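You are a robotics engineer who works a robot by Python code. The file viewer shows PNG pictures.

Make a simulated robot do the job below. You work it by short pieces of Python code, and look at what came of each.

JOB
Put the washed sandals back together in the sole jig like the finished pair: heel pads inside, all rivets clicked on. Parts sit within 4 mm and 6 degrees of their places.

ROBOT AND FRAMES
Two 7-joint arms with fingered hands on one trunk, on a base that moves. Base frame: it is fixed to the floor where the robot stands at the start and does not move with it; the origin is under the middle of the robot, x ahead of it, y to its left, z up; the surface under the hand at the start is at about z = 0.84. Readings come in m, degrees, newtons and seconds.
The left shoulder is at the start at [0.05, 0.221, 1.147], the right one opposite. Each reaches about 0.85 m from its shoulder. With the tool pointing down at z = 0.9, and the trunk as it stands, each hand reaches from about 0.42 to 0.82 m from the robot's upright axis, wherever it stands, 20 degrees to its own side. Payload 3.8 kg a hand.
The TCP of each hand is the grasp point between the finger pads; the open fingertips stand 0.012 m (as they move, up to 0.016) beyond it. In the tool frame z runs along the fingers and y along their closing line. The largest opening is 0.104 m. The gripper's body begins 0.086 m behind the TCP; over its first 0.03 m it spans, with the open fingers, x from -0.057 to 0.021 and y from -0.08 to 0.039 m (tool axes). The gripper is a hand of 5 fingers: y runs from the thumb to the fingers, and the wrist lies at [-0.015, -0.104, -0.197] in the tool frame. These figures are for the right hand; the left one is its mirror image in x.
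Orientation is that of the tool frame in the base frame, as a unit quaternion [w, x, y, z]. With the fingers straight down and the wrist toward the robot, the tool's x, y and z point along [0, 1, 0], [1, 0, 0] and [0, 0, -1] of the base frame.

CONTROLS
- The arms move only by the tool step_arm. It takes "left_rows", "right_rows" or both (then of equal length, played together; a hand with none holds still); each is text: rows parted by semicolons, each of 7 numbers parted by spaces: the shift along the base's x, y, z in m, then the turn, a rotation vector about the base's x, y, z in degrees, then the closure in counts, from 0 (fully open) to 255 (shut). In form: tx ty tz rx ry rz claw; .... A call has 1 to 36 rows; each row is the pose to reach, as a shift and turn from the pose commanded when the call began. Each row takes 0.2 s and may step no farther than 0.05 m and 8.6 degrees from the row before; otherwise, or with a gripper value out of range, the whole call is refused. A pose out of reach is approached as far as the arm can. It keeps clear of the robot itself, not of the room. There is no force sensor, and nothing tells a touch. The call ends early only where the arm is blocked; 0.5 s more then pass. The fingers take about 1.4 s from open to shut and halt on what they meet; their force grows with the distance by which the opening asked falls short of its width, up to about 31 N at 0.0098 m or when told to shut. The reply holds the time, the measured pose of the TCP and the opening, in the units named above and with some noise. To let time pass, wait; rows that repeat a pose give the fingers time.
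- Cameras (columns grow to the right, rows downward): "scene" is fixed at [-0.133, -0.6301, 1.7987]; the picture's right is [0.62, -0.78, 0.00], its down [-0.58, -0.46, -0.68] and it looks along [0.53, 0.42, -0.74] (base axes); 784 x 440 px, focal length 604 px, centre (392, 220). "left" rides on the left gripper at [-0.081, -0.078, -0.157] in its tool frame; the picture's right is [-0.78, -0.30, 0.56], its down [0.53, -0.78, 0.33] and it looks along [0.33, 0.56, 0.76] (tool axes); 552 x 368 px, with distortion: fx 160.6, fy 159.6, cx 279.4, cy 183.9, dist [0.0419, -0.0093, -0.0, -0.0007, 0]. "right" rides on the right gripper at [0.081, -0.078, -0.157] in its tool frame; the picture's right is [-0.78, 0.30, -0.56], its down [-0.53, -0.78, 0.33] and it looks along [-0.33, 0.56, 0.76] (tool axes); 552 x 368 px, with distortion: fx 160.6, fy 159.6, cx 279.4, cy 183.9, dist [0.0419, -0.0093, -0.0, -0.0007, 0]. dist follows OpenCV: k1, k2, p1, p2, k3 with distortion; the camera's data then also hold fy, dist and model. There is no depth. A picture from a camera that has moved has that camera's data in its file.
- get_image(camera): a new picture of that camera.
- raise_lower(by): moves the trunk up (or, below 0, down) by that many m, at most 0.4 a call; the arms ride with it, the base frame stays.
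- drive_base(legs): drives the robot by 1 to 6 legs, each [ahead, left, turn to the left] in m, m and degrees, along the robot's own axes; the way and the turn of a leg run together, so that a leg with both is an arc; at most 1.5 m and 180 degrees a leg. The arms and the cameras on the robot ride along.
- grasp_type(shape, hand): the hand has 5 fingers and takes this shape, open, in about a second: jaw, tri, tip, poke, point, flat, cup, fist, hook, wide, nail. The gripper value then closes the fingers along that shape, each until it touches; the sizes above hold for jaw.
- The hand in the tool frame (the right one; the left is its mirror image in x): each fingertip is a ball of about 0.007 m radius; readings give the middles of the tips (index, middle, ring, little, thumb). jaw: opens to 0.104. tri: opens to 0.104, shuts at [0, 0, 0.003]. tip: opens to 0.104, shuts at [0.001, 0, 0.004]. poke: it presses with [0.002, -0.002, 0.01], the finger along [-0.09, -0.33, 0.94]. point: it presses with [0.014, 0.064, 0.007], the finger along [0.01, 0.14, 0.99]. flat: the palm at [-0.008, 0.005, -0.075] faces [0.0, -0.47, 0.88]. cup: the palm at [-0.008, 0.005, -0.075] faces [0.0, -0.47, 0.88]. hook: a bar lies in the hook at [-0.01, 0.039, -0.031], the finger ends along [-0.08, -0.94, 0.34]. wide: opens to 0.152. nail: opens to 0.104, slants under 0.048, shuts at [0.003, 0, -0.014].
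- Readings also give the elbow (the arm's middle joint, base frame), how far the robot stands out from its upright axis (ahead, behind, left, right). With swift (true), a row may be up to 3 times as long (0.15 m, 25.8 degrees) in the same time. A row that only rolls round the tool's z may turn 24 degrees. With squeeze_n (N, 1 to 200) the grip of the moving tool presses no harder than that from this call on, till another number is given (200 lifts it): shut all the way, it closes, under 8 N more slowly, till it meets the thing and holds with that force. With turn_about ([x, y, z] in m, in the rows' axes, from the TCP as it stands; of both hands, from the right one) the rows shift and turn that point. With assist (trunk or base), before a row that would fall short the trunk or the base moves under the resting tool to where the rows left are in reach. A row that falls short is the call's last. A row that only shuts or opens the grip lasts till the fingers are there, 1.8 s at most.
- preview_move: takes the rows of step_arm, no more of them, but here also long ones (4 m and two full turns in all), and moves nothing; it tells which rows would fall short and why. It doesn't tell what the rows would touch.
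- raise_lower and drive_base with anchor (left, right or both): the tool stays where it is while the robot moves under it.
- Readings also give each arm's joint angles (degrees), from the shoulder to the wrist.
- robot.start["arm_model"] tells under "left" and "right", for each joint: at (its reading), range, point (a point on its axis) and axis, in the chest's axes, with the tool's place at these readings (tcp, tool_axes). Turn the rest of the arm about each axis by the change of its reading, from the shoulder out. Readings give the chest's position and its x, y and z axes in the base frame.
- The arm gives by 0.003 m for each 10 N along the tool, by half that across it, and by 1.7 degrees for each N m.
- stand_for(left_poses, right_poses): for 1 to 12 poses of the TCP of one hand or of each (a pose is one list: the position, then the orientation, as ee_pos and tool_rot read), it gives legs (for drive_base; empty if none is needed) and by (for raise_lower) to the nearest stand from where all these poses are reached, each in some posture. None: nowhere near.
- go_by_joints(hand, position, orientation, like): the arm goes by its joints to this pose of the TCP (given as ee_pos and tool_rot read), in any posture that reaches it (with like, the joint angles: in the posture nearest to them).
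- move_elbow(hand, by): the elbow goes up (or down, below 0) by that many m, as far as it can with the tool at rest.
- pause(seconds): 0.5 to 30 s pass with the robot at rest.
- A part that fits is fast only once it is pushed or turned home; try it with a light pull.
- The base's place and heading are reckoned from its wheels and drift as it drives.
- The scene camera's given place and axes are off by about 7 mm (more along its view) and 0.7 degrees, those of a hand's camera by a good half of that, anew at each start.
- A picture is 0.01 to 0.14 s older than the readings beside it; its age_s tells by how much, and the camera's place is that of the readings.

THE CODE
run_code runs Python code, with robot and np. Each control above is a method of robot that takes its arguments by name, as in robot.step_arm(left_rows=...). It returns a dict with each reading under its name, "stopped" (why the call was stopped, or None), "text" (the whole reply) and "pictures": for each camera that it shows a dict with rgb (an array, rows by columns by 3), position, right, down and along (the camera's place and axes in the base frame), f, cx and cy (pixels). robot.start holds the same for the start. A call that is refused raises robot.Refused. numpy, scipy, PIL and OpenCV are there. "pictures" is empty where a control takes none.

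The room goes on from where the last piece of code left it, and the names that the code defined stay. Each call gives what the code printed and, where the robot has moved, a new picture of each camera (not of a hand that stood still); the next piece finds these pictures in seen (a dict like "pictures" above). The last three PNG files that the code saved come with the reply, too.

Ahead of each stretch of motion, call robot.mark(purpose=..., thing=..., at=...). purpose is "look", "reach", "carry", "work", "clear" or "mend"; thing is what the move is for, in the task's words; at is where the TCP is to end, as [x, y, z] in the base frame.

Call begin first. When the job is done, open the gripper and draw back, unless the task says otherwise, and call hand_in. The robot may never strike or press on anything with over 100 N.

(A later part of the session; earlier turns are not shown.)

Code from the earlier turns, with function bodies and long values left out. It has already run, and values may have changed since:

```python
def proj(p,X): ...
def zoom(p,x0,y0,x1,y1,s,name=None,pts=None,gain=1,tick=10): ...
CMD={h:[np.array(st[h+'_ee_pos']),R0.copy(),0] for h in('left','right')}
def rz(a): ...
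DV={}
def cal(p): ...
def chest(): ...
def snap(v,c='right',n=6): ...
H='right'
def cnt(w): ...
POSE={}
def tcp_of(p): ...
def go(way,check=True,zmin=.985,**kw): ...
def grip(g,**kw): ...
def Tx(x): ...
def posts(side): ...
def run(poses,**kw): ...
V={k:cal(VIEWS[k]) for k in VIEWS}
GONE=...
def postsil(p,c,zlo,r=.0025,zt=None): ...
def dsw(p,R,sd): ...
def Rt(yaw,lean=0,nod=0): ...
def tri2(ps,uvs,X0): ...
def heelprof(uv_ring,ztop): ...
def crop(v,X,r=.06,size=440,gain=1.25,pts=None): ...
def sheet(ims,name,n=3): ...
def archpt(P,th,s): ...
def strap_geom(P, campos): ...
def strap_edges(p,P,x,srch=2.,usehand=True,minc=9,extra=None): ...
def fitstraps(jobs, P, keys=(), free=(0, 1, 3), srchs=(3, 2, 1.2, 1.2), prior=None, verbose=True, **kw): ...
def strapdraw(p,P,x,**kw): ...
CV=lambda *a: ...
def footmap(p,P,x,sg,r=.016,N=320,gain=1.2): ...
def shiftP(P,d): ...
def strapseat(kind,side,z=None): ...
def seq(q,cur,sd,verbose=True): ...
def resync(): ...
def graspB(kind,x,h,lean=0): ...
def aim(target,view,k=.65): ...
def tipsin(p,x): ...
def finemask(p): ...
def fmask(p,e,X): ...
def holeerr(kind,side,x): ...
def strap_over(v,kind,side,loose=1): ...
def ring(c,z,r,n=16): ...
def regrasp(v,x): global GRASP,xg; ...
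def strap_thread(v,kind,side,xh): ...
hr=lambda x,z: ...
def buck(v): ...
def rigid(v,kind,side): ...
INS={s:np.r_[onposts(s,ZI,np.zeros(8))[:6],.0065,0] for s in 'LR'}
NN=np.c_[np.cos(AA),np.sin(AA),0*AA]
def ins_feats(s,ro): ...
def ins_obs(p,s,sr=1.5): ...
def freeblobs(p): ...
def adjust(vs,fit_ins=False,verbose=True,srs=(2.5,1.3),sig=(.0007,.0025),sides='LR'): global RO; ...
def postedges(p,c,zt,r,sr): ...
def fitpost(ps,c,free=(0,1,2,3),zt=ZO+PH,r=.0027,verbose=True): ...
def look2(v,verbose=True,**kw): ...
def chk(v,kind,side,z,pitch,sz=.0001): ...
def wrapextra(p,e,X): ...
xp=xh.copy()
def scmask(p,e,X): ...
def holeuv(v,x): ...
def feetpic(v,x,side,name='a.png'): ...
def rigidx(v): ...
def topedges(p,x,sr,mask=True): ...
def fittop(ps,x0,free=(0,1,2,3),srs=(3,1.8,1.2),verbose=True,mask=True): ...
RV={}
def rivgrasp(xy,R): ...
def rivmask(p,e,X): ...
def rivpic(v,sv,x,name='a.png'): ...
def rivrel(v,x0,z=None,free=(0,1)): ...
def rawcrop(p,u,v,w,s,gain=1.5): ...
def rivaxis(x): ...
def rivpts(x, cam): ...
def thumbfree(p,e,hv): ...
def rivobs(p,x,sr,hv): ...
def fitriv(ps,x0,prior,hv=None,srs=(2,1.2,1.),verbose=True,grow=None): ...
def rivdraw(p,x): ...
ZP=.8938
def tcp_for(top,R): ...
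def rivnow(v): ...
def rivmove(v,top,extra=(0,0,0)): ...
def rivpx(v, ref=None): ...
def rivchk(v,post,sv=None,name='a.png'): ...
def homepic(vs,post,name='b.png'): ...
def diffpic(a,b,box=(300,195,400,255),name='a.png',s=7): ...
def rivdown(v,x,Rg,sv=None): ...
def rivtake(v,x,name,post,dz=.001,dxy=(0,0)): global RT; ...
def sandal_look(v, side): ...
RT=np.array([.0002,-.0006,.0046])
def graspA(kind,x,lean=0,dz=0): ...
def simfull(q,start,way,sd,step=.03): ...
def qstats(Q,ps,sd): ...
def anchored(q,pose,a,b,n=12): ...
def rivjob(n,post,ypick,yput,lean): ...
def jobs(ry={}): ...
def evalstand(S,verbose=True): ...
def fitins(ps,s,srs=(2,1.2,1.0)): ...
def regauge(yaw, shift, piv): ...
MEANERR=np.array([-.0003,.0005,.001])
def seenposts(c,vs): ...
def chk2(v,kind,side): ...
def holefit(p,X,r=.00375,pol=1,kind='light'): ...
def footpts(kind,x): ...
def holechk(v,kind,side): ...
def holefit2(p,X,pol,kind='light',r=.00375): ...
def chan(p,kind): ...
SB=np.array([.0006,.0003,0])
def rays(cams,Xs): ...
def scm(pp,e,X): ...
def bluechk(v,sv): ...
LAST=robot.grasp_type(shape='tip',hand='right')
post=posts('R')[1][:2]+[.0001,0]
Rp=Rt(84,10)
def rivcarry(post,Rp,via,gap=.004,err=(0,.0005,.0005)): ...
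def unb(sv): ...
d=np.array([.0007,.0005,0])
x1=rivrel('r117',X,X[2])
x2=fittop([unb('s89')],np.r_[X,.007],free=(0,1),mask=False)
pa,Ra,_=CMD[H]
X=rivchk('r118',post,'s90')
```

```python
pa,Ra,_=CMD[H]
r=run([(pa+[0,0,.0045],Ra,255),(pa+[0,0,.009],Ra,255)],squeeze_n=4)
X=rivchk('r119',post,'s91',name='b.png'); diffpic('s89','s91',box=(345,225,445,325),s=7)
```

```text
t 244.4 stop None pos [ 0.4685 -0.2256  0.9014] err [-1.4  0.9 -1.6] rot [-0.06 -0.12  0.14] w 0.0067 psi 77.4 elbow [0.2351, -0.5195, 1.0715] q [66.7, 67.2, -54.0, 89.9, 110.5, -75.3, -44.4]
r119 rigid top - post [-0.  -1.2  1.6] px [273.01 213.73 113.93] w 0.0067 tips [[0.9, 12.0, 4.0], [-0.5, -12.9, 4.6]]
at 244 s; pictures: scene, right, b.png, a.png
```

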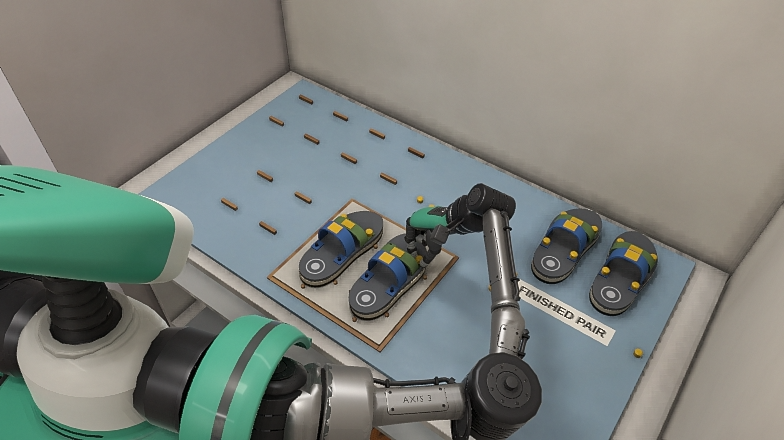

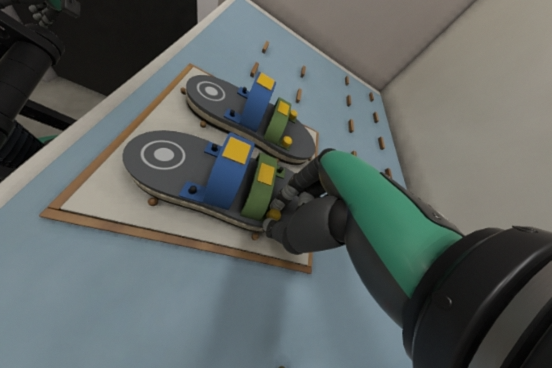

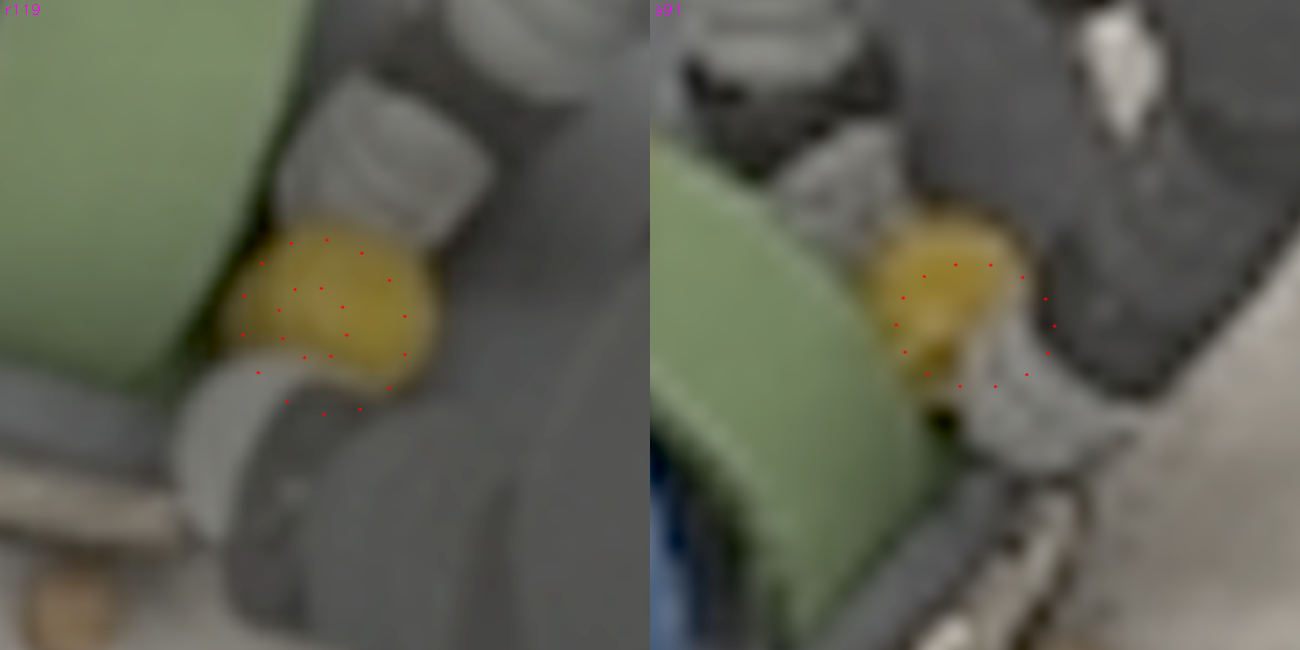

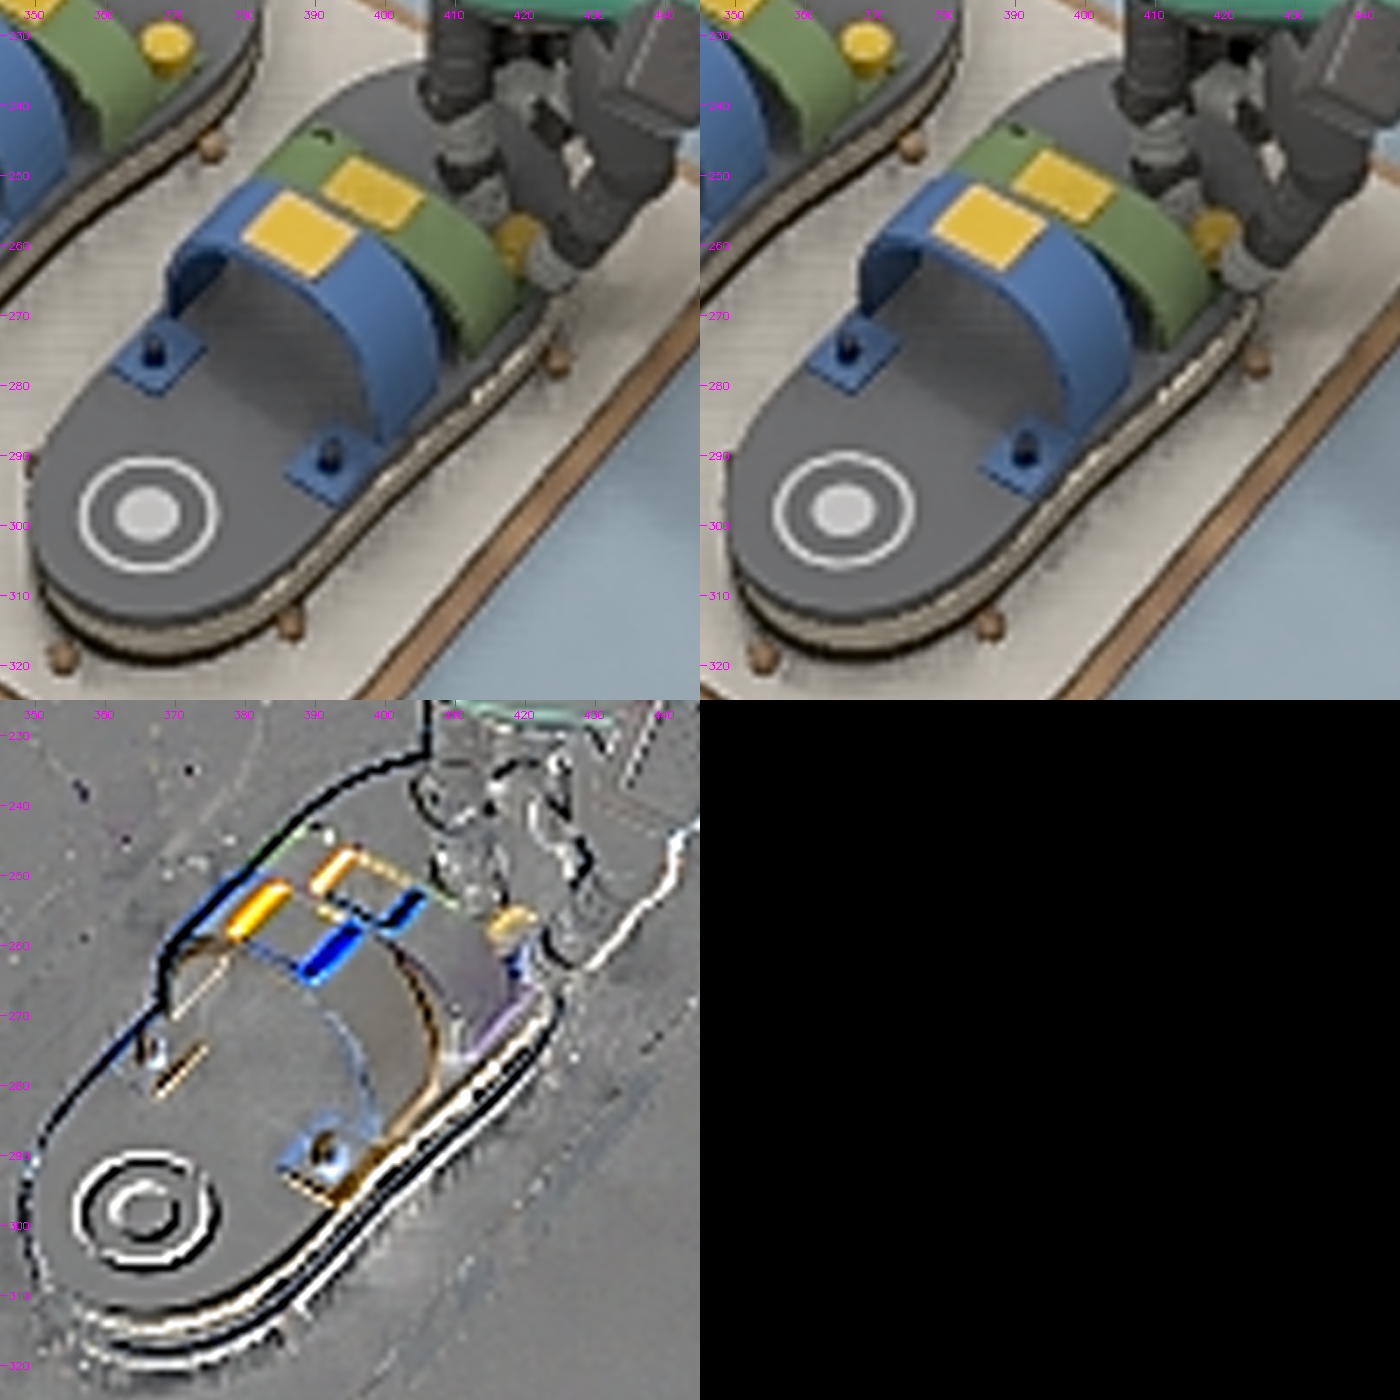

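```python
def letgo(dz=.004):
    pa,Ra,_=CMD[H]; robot.mark(purpose='clear',thing='rivet',at=np.round(pa+[0,0,.02],3).tolist())
    run([(pa-[0,0,dz],Ra,255)]); grip(cnt(.024))
letgo()
Rg=Rt(48,10); pg=rivgrasp(RV['r4'],Rg); pa,Ra,ga=CMD[H]
robot.mark(purpose='reach',thing='rivet',at=np.round(pg,3).tolist())
way=[(pa+[0.002,0,.018],Ra,ga,.012),(pa+[.06,.03,.025],Rt(70,10),ga),(pg+[-.01,-.005,.035],Rg,cnt(.025)),(pg+[0,0,.02]-MEANERR,Rg,cnt(.025),.015)]
Q,ps=simfull(LAST['right_joint angles'],(pa,Ra),way,chest()); print(qstats(Q,ps,chest()))
r=go(way)
V['s92']=cal(snap('s92','scene',10))
def updins(sv,s,ref):
    a=fitins([V[sv]],s)[0]; b=fitins([V[ref]],s)[0]; d=(a-b); print(s,'shift',(d[:2]*1e3).round(2),np.degrees(d[3]).round(2)); return d
d=updins('s92','R','s87'); dl=updins('s92','L','s87')
sheet([zoom(V['s92'],280,190,440,330,6,None,gain=1.3)],'b.png',1)
```

```text
t 245.1 stop None pos [ 0.4703 -0.2255  0.8984] err [ 0.4  1.  -0.6] rot [-0.06 -0.12  0.14] w 0.0048 psi 77.5 elbow [0.2315, -0.5168, 1.0697] q [66.4, 67.1, -54.1, 89.9, 110.3, -74.9, -44.5]
t 246.8 stop None pos [ 0.469  -0.2241  0.8981] err [-0.9  2.4 -0.9] rot [-0.06 -0.12  0.14] w 0.0244 psi 77.6 elbow [0.2315, -0.5168, 1.0697] q [66.3, 67.1, -54.1, 89.9, 110.4, -74.8, -44.5]
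{'m': np.float64(38.38473380036804), 'j': np.int64(6), 'ez': np.float64(1.0588545144542814), 'ew': np.float64(0.20521178707751997), 'ww': np.float64(0.3768813096051643), 'dmax': np.float64(0.5711799757171123), 'dmin': np.float64(0.48510620631846474), 'q': array([ 78.,  42., -60.,  58.,  89., -62., -17.])}
t 248.9 stop None pos [ 0.6261 -0.1442  0.8833] err [0.5 0.3 1. ] rot [-0.28  0.31  0.04] w 0.0251 psi 68.7 elbow [0.2995, -0.4038, 1.0593] q [78.9, 41.7, -60.0, 57.6, 88.3, -62.2, -16.8]
R shift [-0.03  0.91] 0.56
L shift [ 0.   -0.02] -0.05
at 249 s; pictures: scene, right, b.png
```

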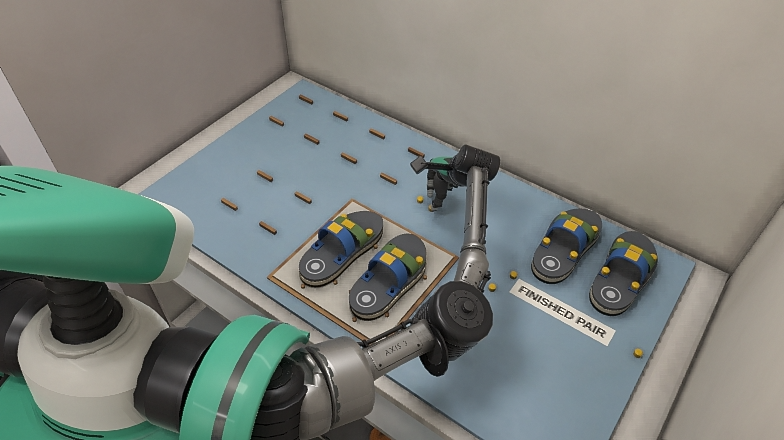

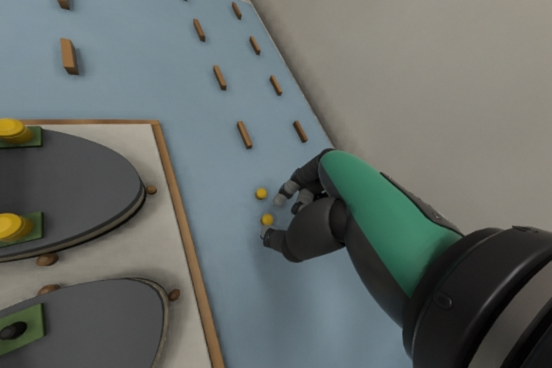

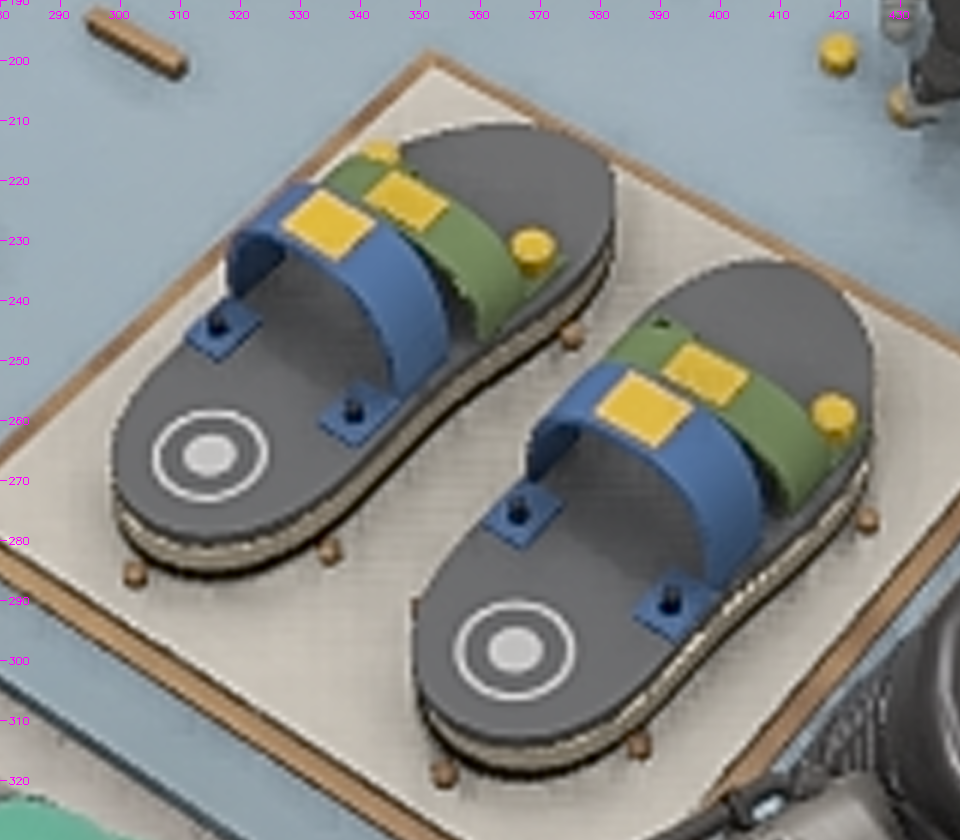

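```python
def shiftsandal(s,d):
    c=INS[s][:2].copy()
    for D_,k in((INS,s),(POSE,'O'+s)):
        D_[k][:2]=c+(rz(d[3])@np.r_[D_[k][:2]-c,0])[:2]+d[:2]; D_[k][3]+=d[3]
shiftsandal('R',d); GONE.add('r4')
p=look2('r120'); x=rivrel('r120',RV['r4']); fitpost([p],posts('R')[0],free=(0,1),zt=ZP,r=.003)
x,rel=rivdown('r120',x,Rg)
sheet([rawcrop(V[k],272,210,24,14,1.2) for k in('r120d',)],'a.png',1)
```

```text
r120 [18, 5] ['pL_T', 'pL_FR', 'pR_T', 'r3'] [ 0.4 -0.2 -1.1 -1.7 -0.3 -0.1] tcp [ 0.6252 -0.1433  0.8831] fk [ 0.6261 -0.1442  0.8833]
med 0.118  [-0.0392  0.    ]
top [ 0.6251 -0.1434  0.8596  0.007 ] [22] med 0.07
rivet top in tool [-4.1  0.  23.2] px [267.31 219.38] tips [[0.1, 19.0, 3.9], [0.0, -20.2, 3.2]] tcp z 0.8831
post [ 0.4647 -0.1585  0.8938  0.003 ] d [ 0.4 -0.1] [6] med 0.03
t 250.2 stop None pos [ 0.6252 -0.1442  0.8636] err [-1.3  1.1  2. ] rot [-0.05 -0.03 -0.11] w 0.0255 psi 70.6 elbow [0.2996, -0.4058, 1.0524] q [77.9, 41.8, -61.9, 57.1, 89.7, -59.5, -18.0]
top [ 0.6245 -0.1426  0.8596  0.007 ] [28] med 0.2
rivet top in tool [-0.2  1.2  3.7] px [273.66 213.99] tips [[0.1, 19.0, 3.9], [0.0, -20.2, 3.2]] tcp z 0.8633
at 250 s; pictures: scene, right, a.png
```

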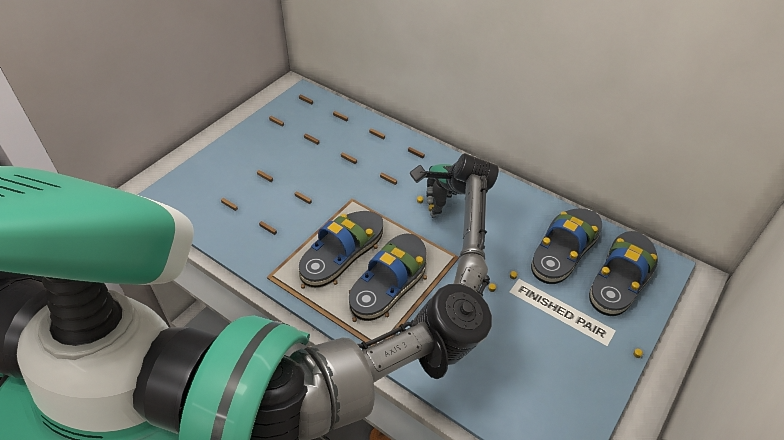

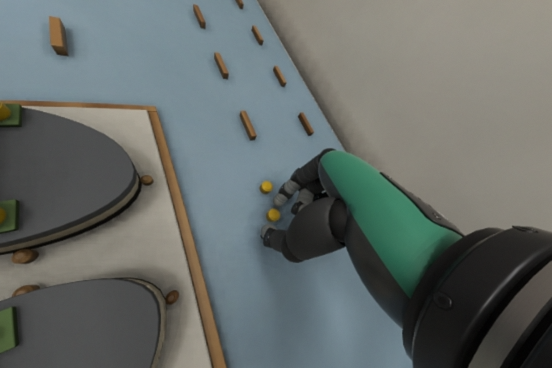

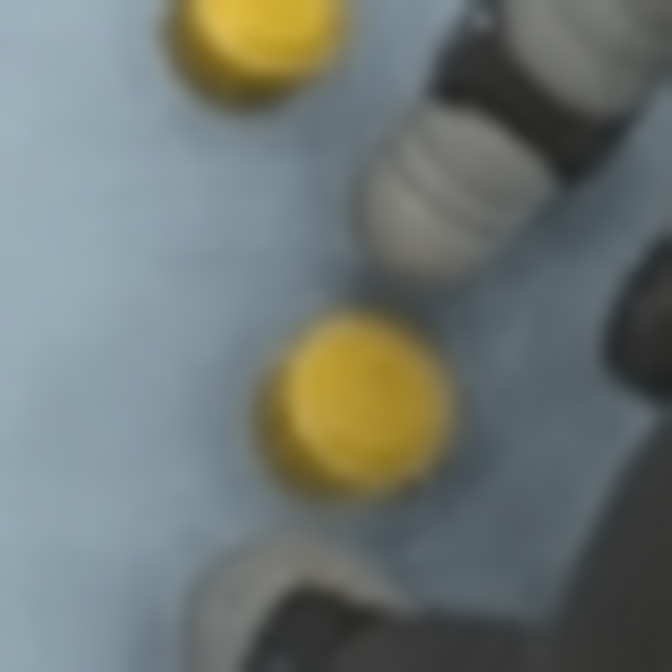

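```python
post=posts('R')[0][:2]
x=rivtake('r121',x,'r4',post,dz=0.0003,dxy=(.0009,.0009)); print(RT*1e3,LAST['right_grip_width'])
assert abs(RT[0])<.0015 and abs(RT[1]+.0006)<.0015 and .005<LAST['right_grip_width']<.0105
Rp=Rt(102,10)
r=rivcarry(post+[.016,0],Rp,[(lambda a,w:np.r_[a[0]-.015,a[1],.918],None,.025),(lambda a,w:w+[.015,0,.006],Rp,.03)],gap=.006)
p=look2('r122'); xp=fitpost([p],post,free=(0,1),zt=ZP,r=.003)
for c in posts('R')[2:]: fitpost([p],c,free=(0,1),zt=ZP,r=.003)
X=rivnow('r122'); sheet([crop(p,np.r_[post,ZP],r=.03,size=700,gain=1.7,pts=np.vstack([proj(p,X+NN[::2]*.007),proj(p,ring(xp,ZP,.003,8))]))],'b.png',1)
```

```text
t 250.9 stop None pos [ 0.6268 -0.1432  0.8651] err [-0.6  1.2  3.8] rot [-0.2  -0.09 -0.1 ] w 0.0234 psi 70.4 elbow [0.3018, -0.4018, 1.053] q [78.0, 41.4, -61.9, 56.4, 89.7, -59.6, -18.3]
t 251.8 stop None pos [ 0.627  -0.1433  0.865 ] err [-0.4  1.1  3.7] rot [-0.2  -0.09 -0.1 ] w 0.0195 psi 70.4 elbow [0.3018, -0.4018, 1.053] q [78.1, 41.4, -61.9, 56.3, 89.7, -59.6, -18.3]
top [ 0.6237 -0.1429  0.8596  0.007 ] [19] med 0.15
rivet top in tool [ 1.  -1.4  2.1] px [272.85 215.3 ] tips [[1.1, 11.8, 3.1], [1.1, -14.0, 2.0]] tcp z 0.8615
t 252.7 stop None pos [ 0.6277 -0.1435  0.8765] err [ 0.3  0.9 -0.8] rot [-0.11  0.12 -0.09] w 0.0155 psi 69.9 elbow [0.3, -0.4014, 1.057] q [79.2, 41.7, -61.5, 57.0, 89.4, -61.0, -17.5]
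top [ 0.6247 -0.1437  0.8745  0.007 ] [18] med 0.09
rivet top in tool [ 1.  -1.6  2.1] px [272.79 215.47] tips [[0.9, 12.6, 3.5], [0.2, -13.2, 1.4]] tcp z 0.8764
rivet top [ 0.6245 -0.1436  0.8745] lean [-12.8   0. ] n [19] mean 0.01 med 0.04 sd [0.2 0.1 0.1 2.9 1.4]
[ 1.00771769 -1.57613212  2.09588488] 0.0155
Traceback (most recent call last):
  File "code218", line 3, in <module>
    assert abs(RT[0])<.0015 and abs(RT[1]+.0006)<.0015 and .005<LAST['right_grip_width']<.0105
           ^^^^^^^^^^^^^^^^^^^^^^^^^^^^^^^^^^^^^^^^^^^^^^^^^^^^^^^^^^^^^^^^^^^^^^^^^^^^^^^^^^^
AssertionError
at 253 s; pictures: scene, right, a.png
```

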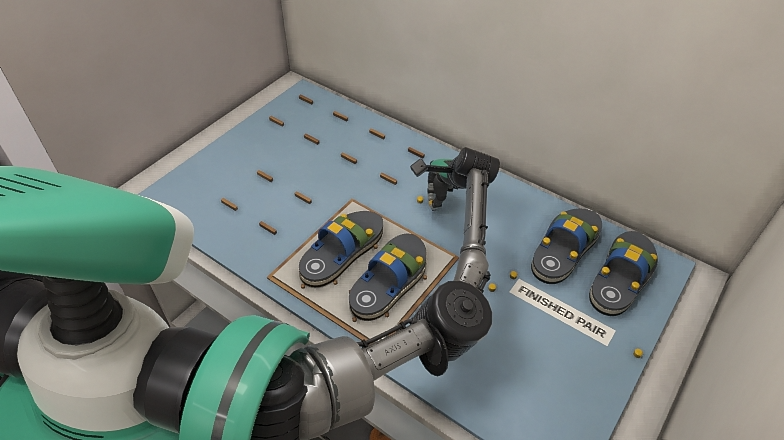

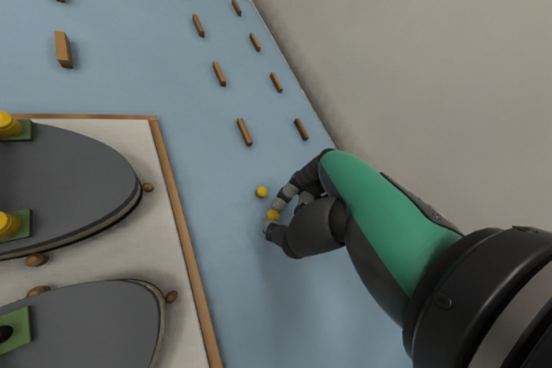

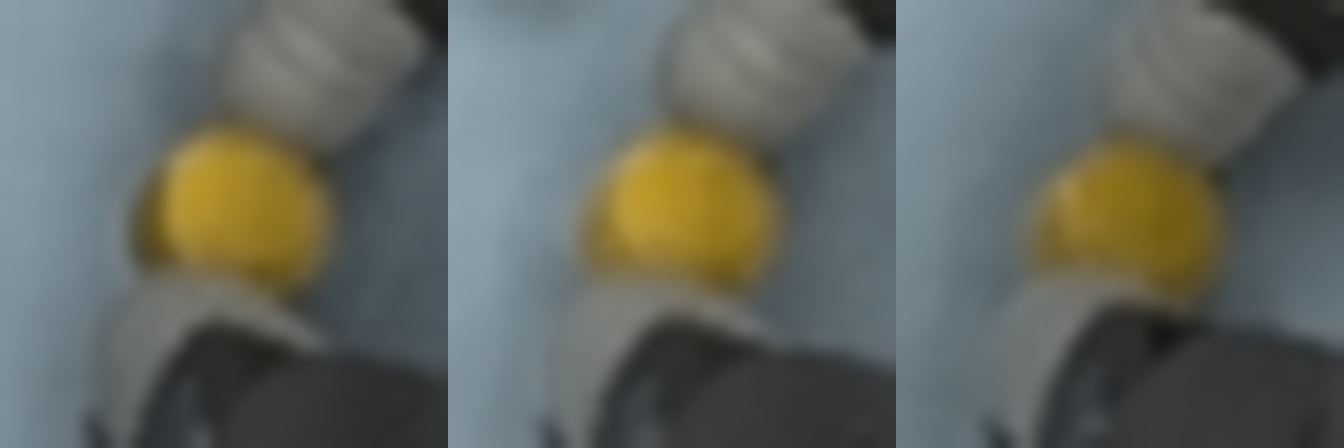

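```python
def trk(v):
    DV.pop(v,None); adjust([v],srs=(3,1.5,1.2),sig=(.0015,.0025)); return V[v]
for v in('r115','r120d','r121'):
    trk(v); xx=rivrel(v,x if v!='r115' else RV['r5'])
trk('r121u'); print(rivpx('r121'),rivpx('r121u'),rivpx('r115u'))
sheet([rawcrop(V[k],285,215,36,9,1.5) for k in('r115u','r121u')],'a.png',2)
```

```text
r115 [49, 21] ['pL_T', 'r3'] [ 0.8 -2.1 -1.7 -6.6  2.2 -8.4] tcp [ 0.5734 -0.2322  0.8663] fk [ 0.5738 -0.2334  0.8643]
med 0.163  [-0.0392  0.    ]
top [ 0.5728 -0.232   0.8596  0.007 ] [21] med 0.07
rivet top in tool [-0.5  0.   6.7] px [272.15 215.56] tips [[0.8, 12.8, 5.1], [-0.3, -14.9, 3.8]] tcp z 0.8663
r120d [18, 2] ['pL_T', 'pR_T', 'r3'] [0.4 0.1 0.1 0.1 1.1 1.5] tcp [ 0.6245 -0.1441  0.8634] fk [ 0.6252 -0.1442  0.8636]
med 0.122  [-0.0392  0.    ]
top [ 0.6251 -0.1428  0.8596  0.007 ] [28] med 0.19
rivet top in tool [-0.2  1.3  3.9] px [273.65 214.  ] tips [[0.1, 19.0, 3.9], [0.0, -20.2, 3.2]] tcp z 0.8634
r121 [18, 1] ['pL_T', 'pR_T', 'r3'] [ 0.7  0.6 -1.  -0.1  1.1  1.7] tcp [ 0.6257 -0.1439  0.8624] fk [ 0.627  -0.1433  0.865 ]
med 0.137  [-0.0392  0.    ]
top [ 0.6243 -0.1438  0.8596  0.007 ] [19] med 0.14
rivet top in tool [ 0.6 -0.9  3. ] px [272.87 215.25] tips [[1.1, 11.8, 3.1], [1.1, -14.0, 2.0]] tcp z 0.8624
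r121u [17, 4] ['pL_T', 'pL_FR', 'pR_T', 'r3'] [ 0.1 -0.6 -0.7 -3.1  0.1  0.9] tcp [ 0.6264 -0.1436  0.8771] fk [ 0.6277 -0.1435  0.8765]
med 0.157  [-0.0392  0.    ]
[272.45 214.51  90.87] [272.58 214.52  91.09] [272.7  214.43  80.56]
at 253 s; pictures: a.png
```

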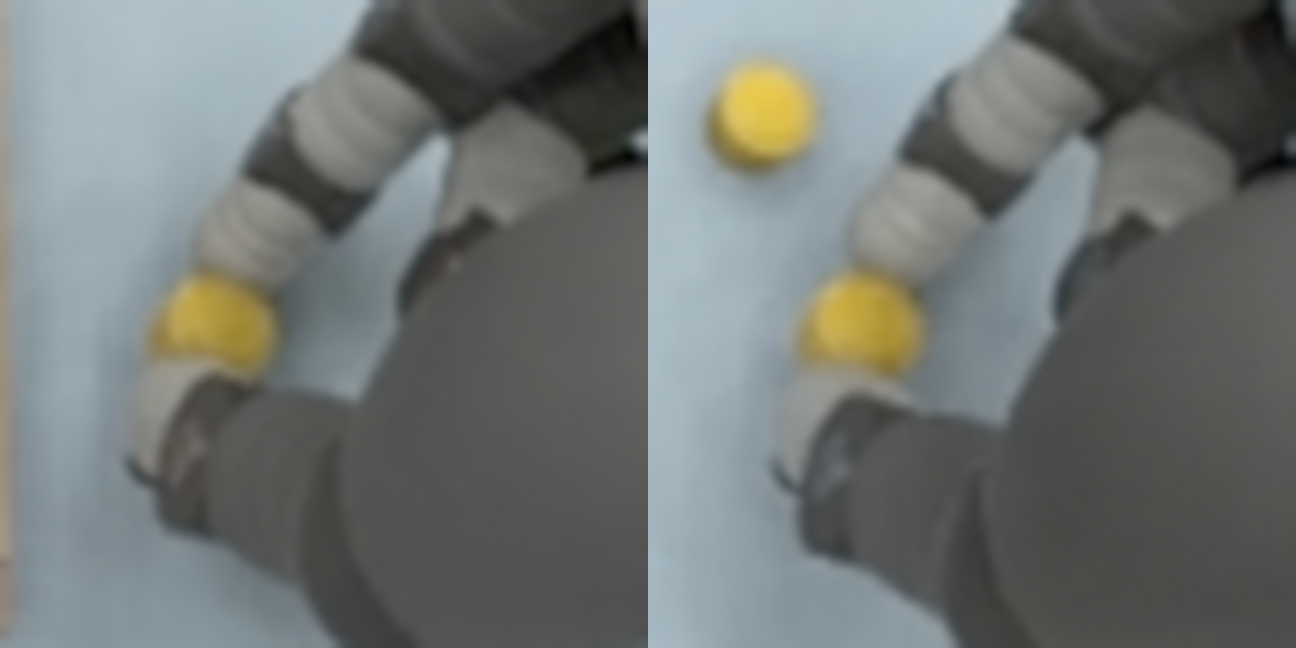

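```python
RT=np.array([.0005,-.0009,.0032]); Rp=Rt(102,10)
r=rivcarry(post+[.016,0],Rp,[(lambda a,w:np.r_[a[0]-.015,a[1],.918],None,.025),(lambda a,w:w+[.015,0,.006],Rp,.03)],gap=.006)
p=look2('r122'); xp=fitpost([p],post,free=(0,1),zt=ZP,r=.003)
for c in posts('R')[2:]: fitpost([p],c,free=(0,1),zt=ZP,r=.003)
X=rivnow('r122'); x1=rivrel('r122',X,X[2]); V['s93']=cal(snap('s93','scene',10)); x2=fittop([unb('s93')],np.r_[X,.007],free=(0,1),mask=False); print(((x1[:3]-X)*1e3).round(1),((x2[:3]-X)*1e3).round(1))
sheet([crop(p,np.r_[post,ZP],r=.03,size=700,gain=1.7,pts=np.vstack([proj(p,X+NN[::2]*.007),proj(p,ring(xp,ZP,.003,8))])),crop(V['s93'],X,r=.035,size=700,gain=1.5,pts=proj(unb('s93'),X+NN[::2]*.007))],'b.png',2)
```

```text
{'m': np.float64(25.5963234828385), 'j': np.int64(6), 'ez': np.float64(1.0581214010546), 'ew': np.float64(0.278757023899125), 'ww': np.float64(0.44431588336567696), 'dmax': np.float64(0.5667057444344077), 'dmin': np.float64(0.5280494968425743), 'q': array([ 76.,  50., -57.,  75., 108., -88., -55.])}
t 255.6 stop None pos [ 0.4792 -0.1572  0.9123] err [-2.   0.6  0.9] rot [ 0.14 -0.07  0.09] w 0.015 psi 68.7 elbow [0.2855, -0.4401, 1.0547] q [75.2, 49.2, -56.3, 75.1, 107.5, -88.2, -55.5]
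r122 [116, 135] ['pL_RR', 'pR_FR', 'pR_RR'] [ 0.6  1.  -0.6 -3.5 -1.5  1.8] tcp [ 0.481  -0.1584  0.9108] fk [ 0.4792 -0.1572  0.9123]
med 0.178  [-0.0392  0.    ]
post [ 0.4645 -0.1588  0.8938  0.003 ] d [ 0.2 -0.4] [15] med 0.04
post [ 0.379  -0.1688  0.8938  0.003 ] d [0. 0.] [0] med 0.0
post [ 0.3831 -0.2279  0.8938  0.003 ] d [ 0.4 -0.2] [15] med 0.08
top [ 0.4791 -0.1602  0.9077  0.007 ] [19] med 0.28
rivet top in tool [ 1.6 -1.4  3.4] px [271.76 215.25] tips [[0.7, 11.4, 3.2], [1.3, -14.1, 2.4]] tcp z 0.9108
top [ 0.4753 -0.1579  0.9077  0.007 ] [28] med 0.38
[-1.  -0.7  0. ] [-4.8  1.5  0. ]
at 256 s; pictures: scene, right, b.png
```

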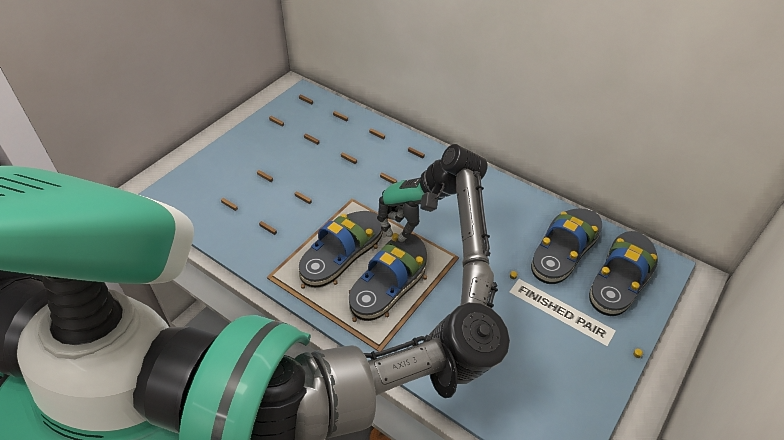

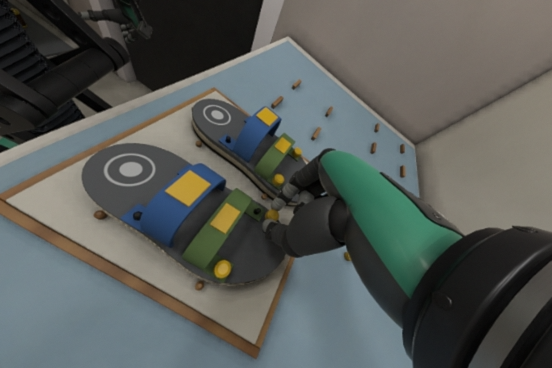

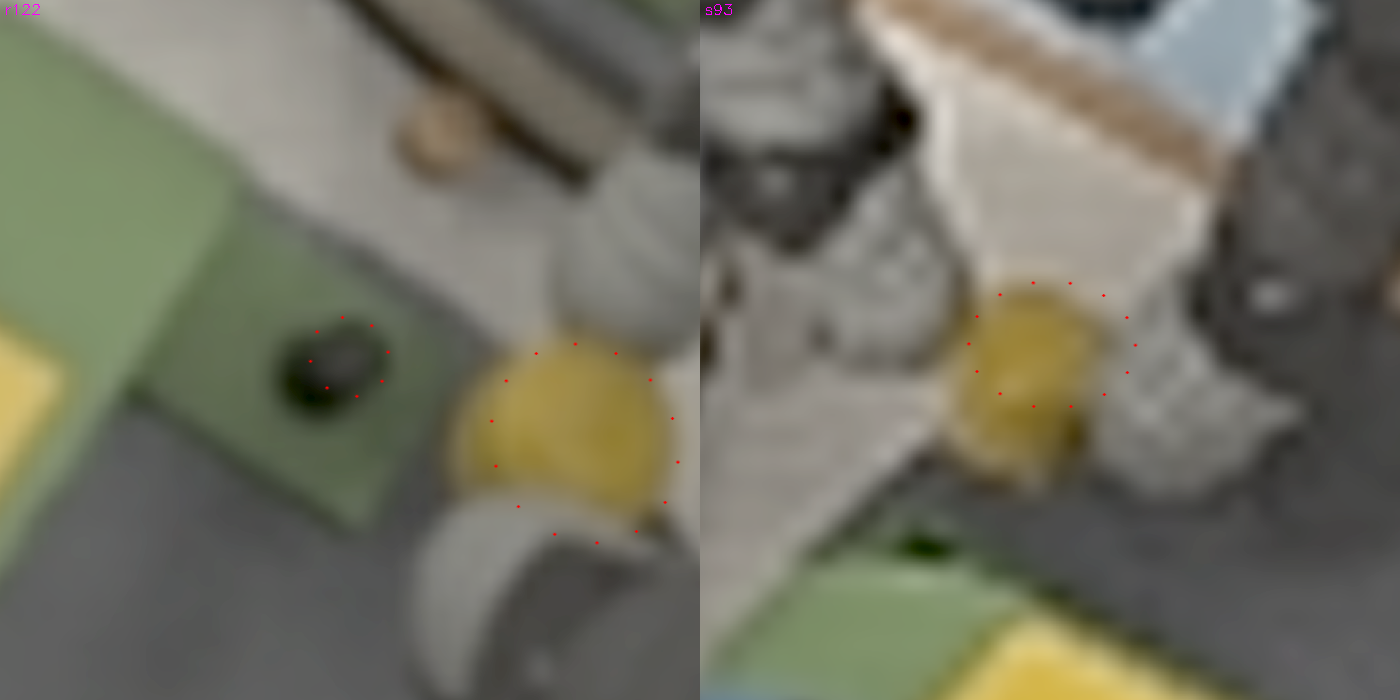

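```python
RT=np.array([.0007,-.0001,.0038]); post=xp[:2].copy()
pw=rivmove('r122',[*post,ZP+.009+.0025]); r=go([(pw+[0,0,.002],Rp,255,.012),(pw,Rp,255,.005)])
X=rivchk('r123',post,'s94')
def rivscene(sv,X,name='b.png'):
    q=unb(sv); return crop(q,X-[0,0,.004],r=.022,size=650,gain=1.5,pts=np.vstack([proj(q,X+NN[::2]*.007),proj(q,X-[0,0,.009]+NN[::2]*.007)]))
sheet([rivscene('s94',X)],'b.png',1)
```

```text
t 256.5 stop None pos [ 0.4666 -0.1579  0.9107] err [ 0.6 -0.   1.2] rot [ 0.14 -0.07  0.09] w 0.015 psi 70.8 elbow [0.2786, -0.4549, 1.0597] q [74.5, 52.0, -57.5, 80.1, 108.9, -86.1, -53.7]
r123 rigid top - post [-0.5  0.  11.7] px [271.66 214.56  99.33] w 0.015 tips [[0.7, 11.4, 3.2], [1.3, -14.1, 2.4]]
at 256 s; pictures: scene, right, a.png, b.png
```

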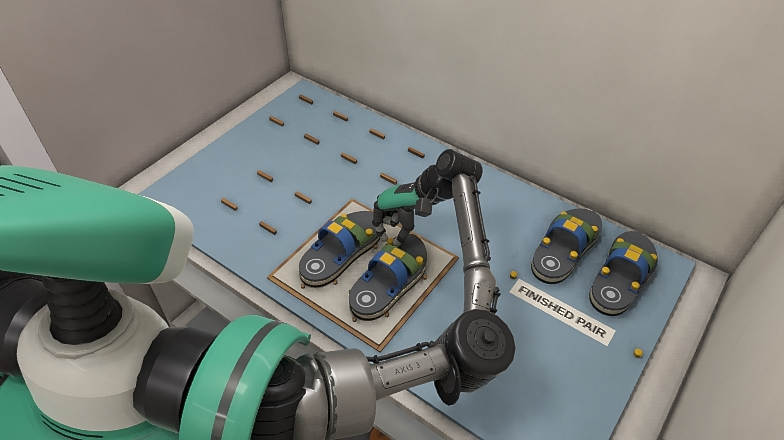

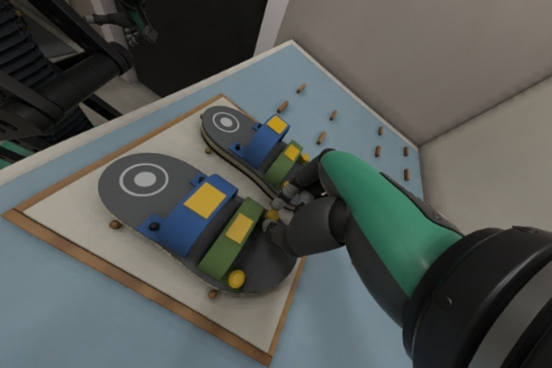

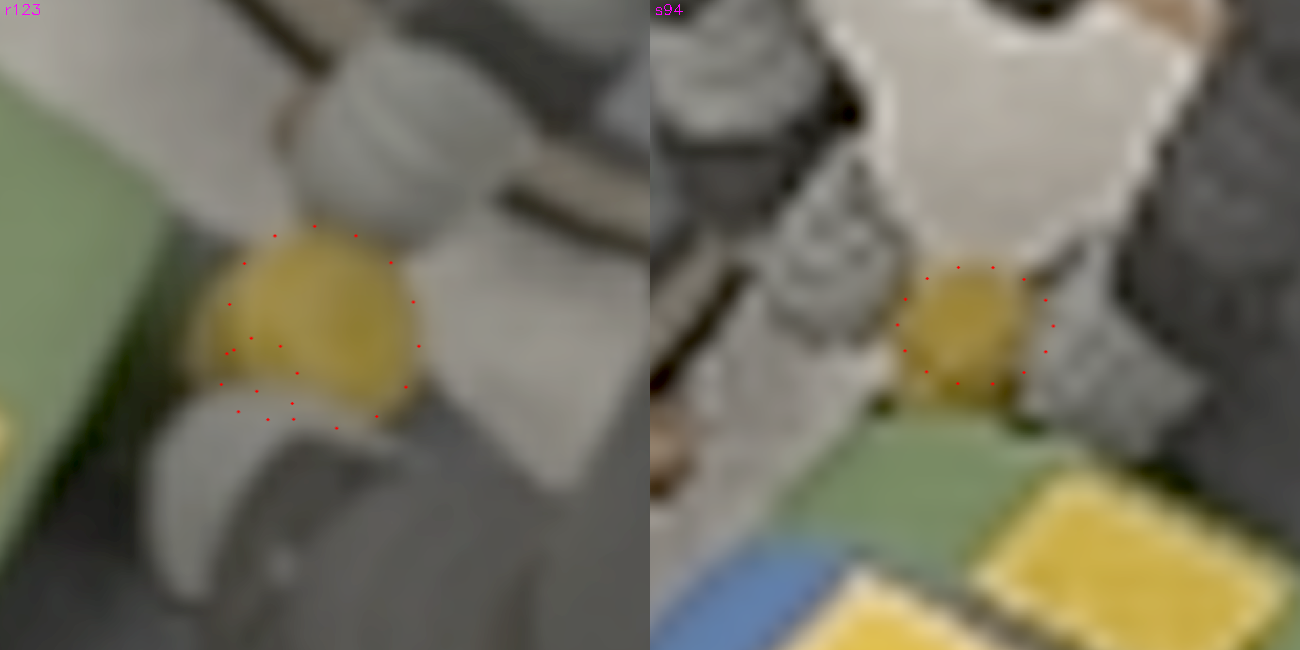

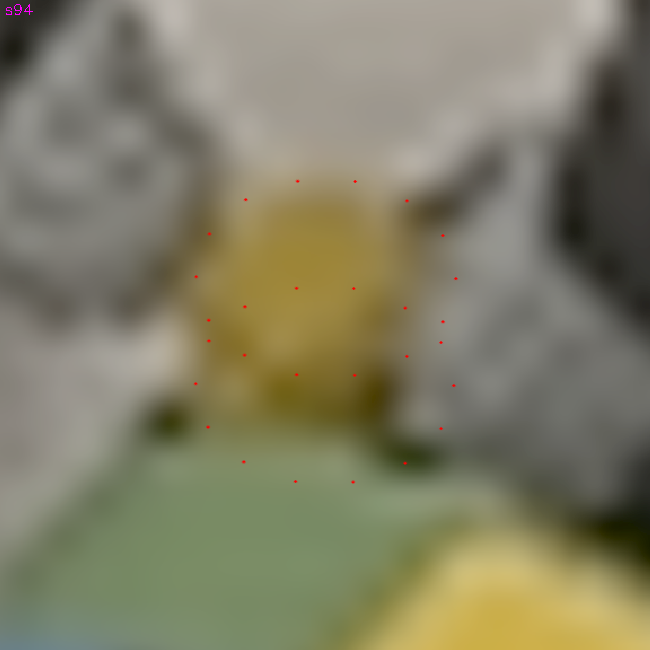

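```python
robot.mark(purpose='work',thing='rivet',at=[*np.round(post,3),.899])
def rivon(v,sv,d,dz):
    pa,Ra,_=CMD[H]; d=np.r_[d,0]
    run([(pa+d+[0,0,-dz*.4],Ra,255),(pa+d+[0,0,-dz],Ra,255)])
    X=rivchk(v,post,sv); x1=rivrel(v,X,X[2]); print('hand fit - rigid',((x1[:3]-X)*1e3).round(1)); sheet([rivscene(sv,X)],'b.png',1); return X
X=rivon('r124','s95',[.0005,-.0001],.0072)
```

```text
t 257.2 stop None pos [ 0.4661 -0.157   0.9036] err [-0.4  1.   1.3] rot [ 0.14 -0.07  0.09] w 0.0151 psi 70.9 elbow [0.2786, -0.4518, 1.0554] q [73.8, 51.8, -57.5, 79.8, 108.7, -85.6, -54.3]
r124 rigid top - post [ 0.1 -0.   4.7] px [271.58 214.43 104.03] w 0.0151 tips [[0.7, 11.4, 3.2], [1.3, -14.1, 2.4]]
top [ 0.4647 -0.1595  0.9002  0.007 ] [18] med 0.15
rivet top in tool [ 0.8 -0.8  3.8] px [272.37 215.2 ] tips [[0.7, 11.4, 3.2], [1.3, -14.1, 2.4]] tcp z 0.9039
hand fit - rigid [ 0.1 -0.7  0. ]
at 257 s; pictures: scene, right, a.png, b.png
```

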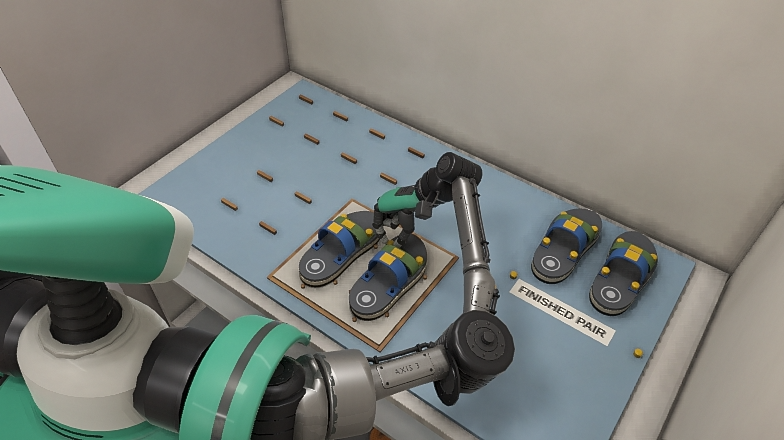

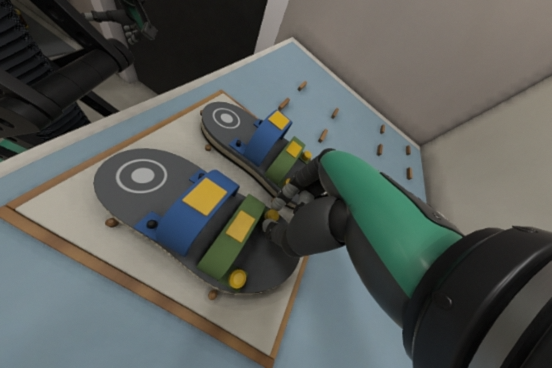

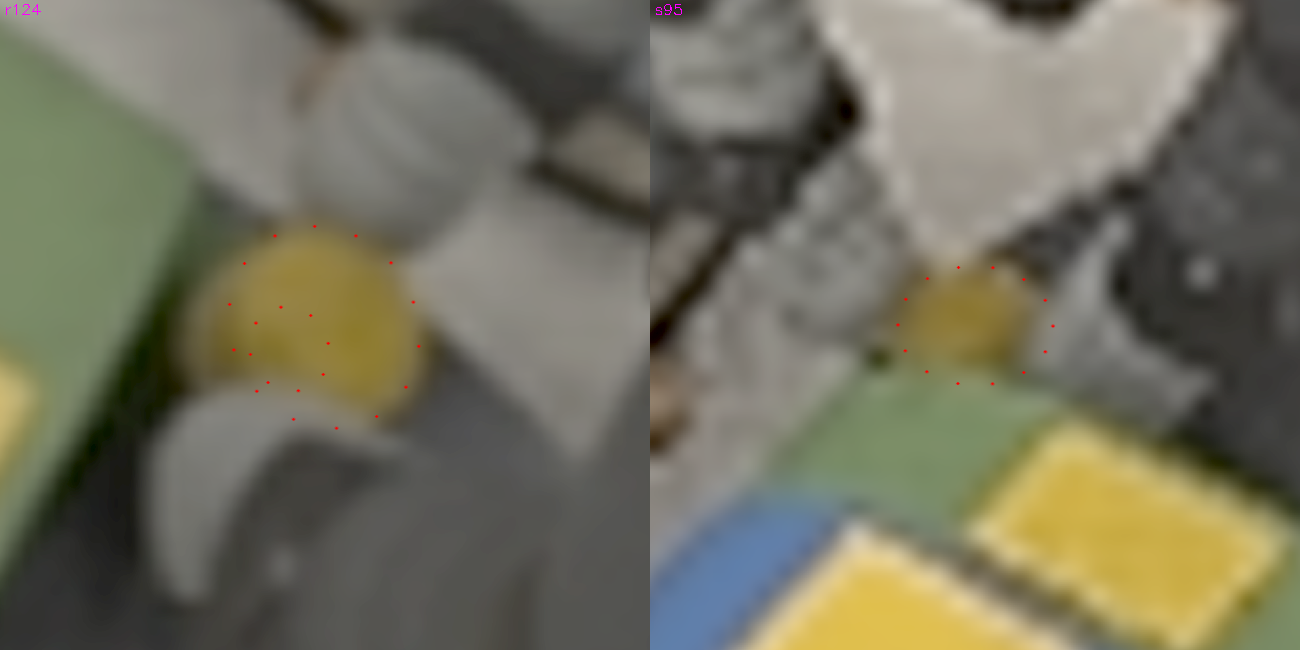

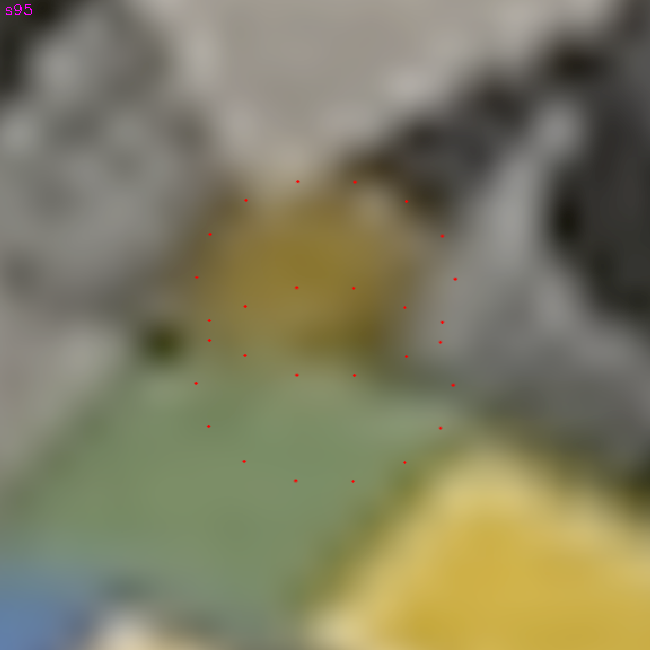

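```python
pa,Ra,_=CMD[H]
r=run([(pa+[0,0,-.001],Ra,255),(pa+[0,0,-.0035],Ra,255),(pa+[0,0,-.0067],Ra,255),(pa+[0,0,-.0098],Ra,255)],squeeze_n=15)
X=rivchk('r125',post,'s96'); print(tcp_of(V['r125'])[0].round(4)); homepic(['r124','r125','s96'],post)
```

```text
t 258.5 stop None pos [ 0.4672 -0.1577  0.8965] err [0.7 0.3 4. ] rot [ 0.28 -0.28  0.08] w 0.0137 psi 71.0 elbow [0.279, -0.4504, 1.0535] q [73.0, 51.7, -57.5, 79.6, 108.3, -85.0, -54.9]
r125 rigid top - post [-0.3 -0.2 -2.1] px [273.18 213.17 104.46] w 0.0137 tips [[1.0, 9.9, 3.2], [1.0, -12.6, 1.9]]
[ 0.4656 -0.1586  0.8971]
at 258 s; pictures: scene, right, a.png, b.png
```

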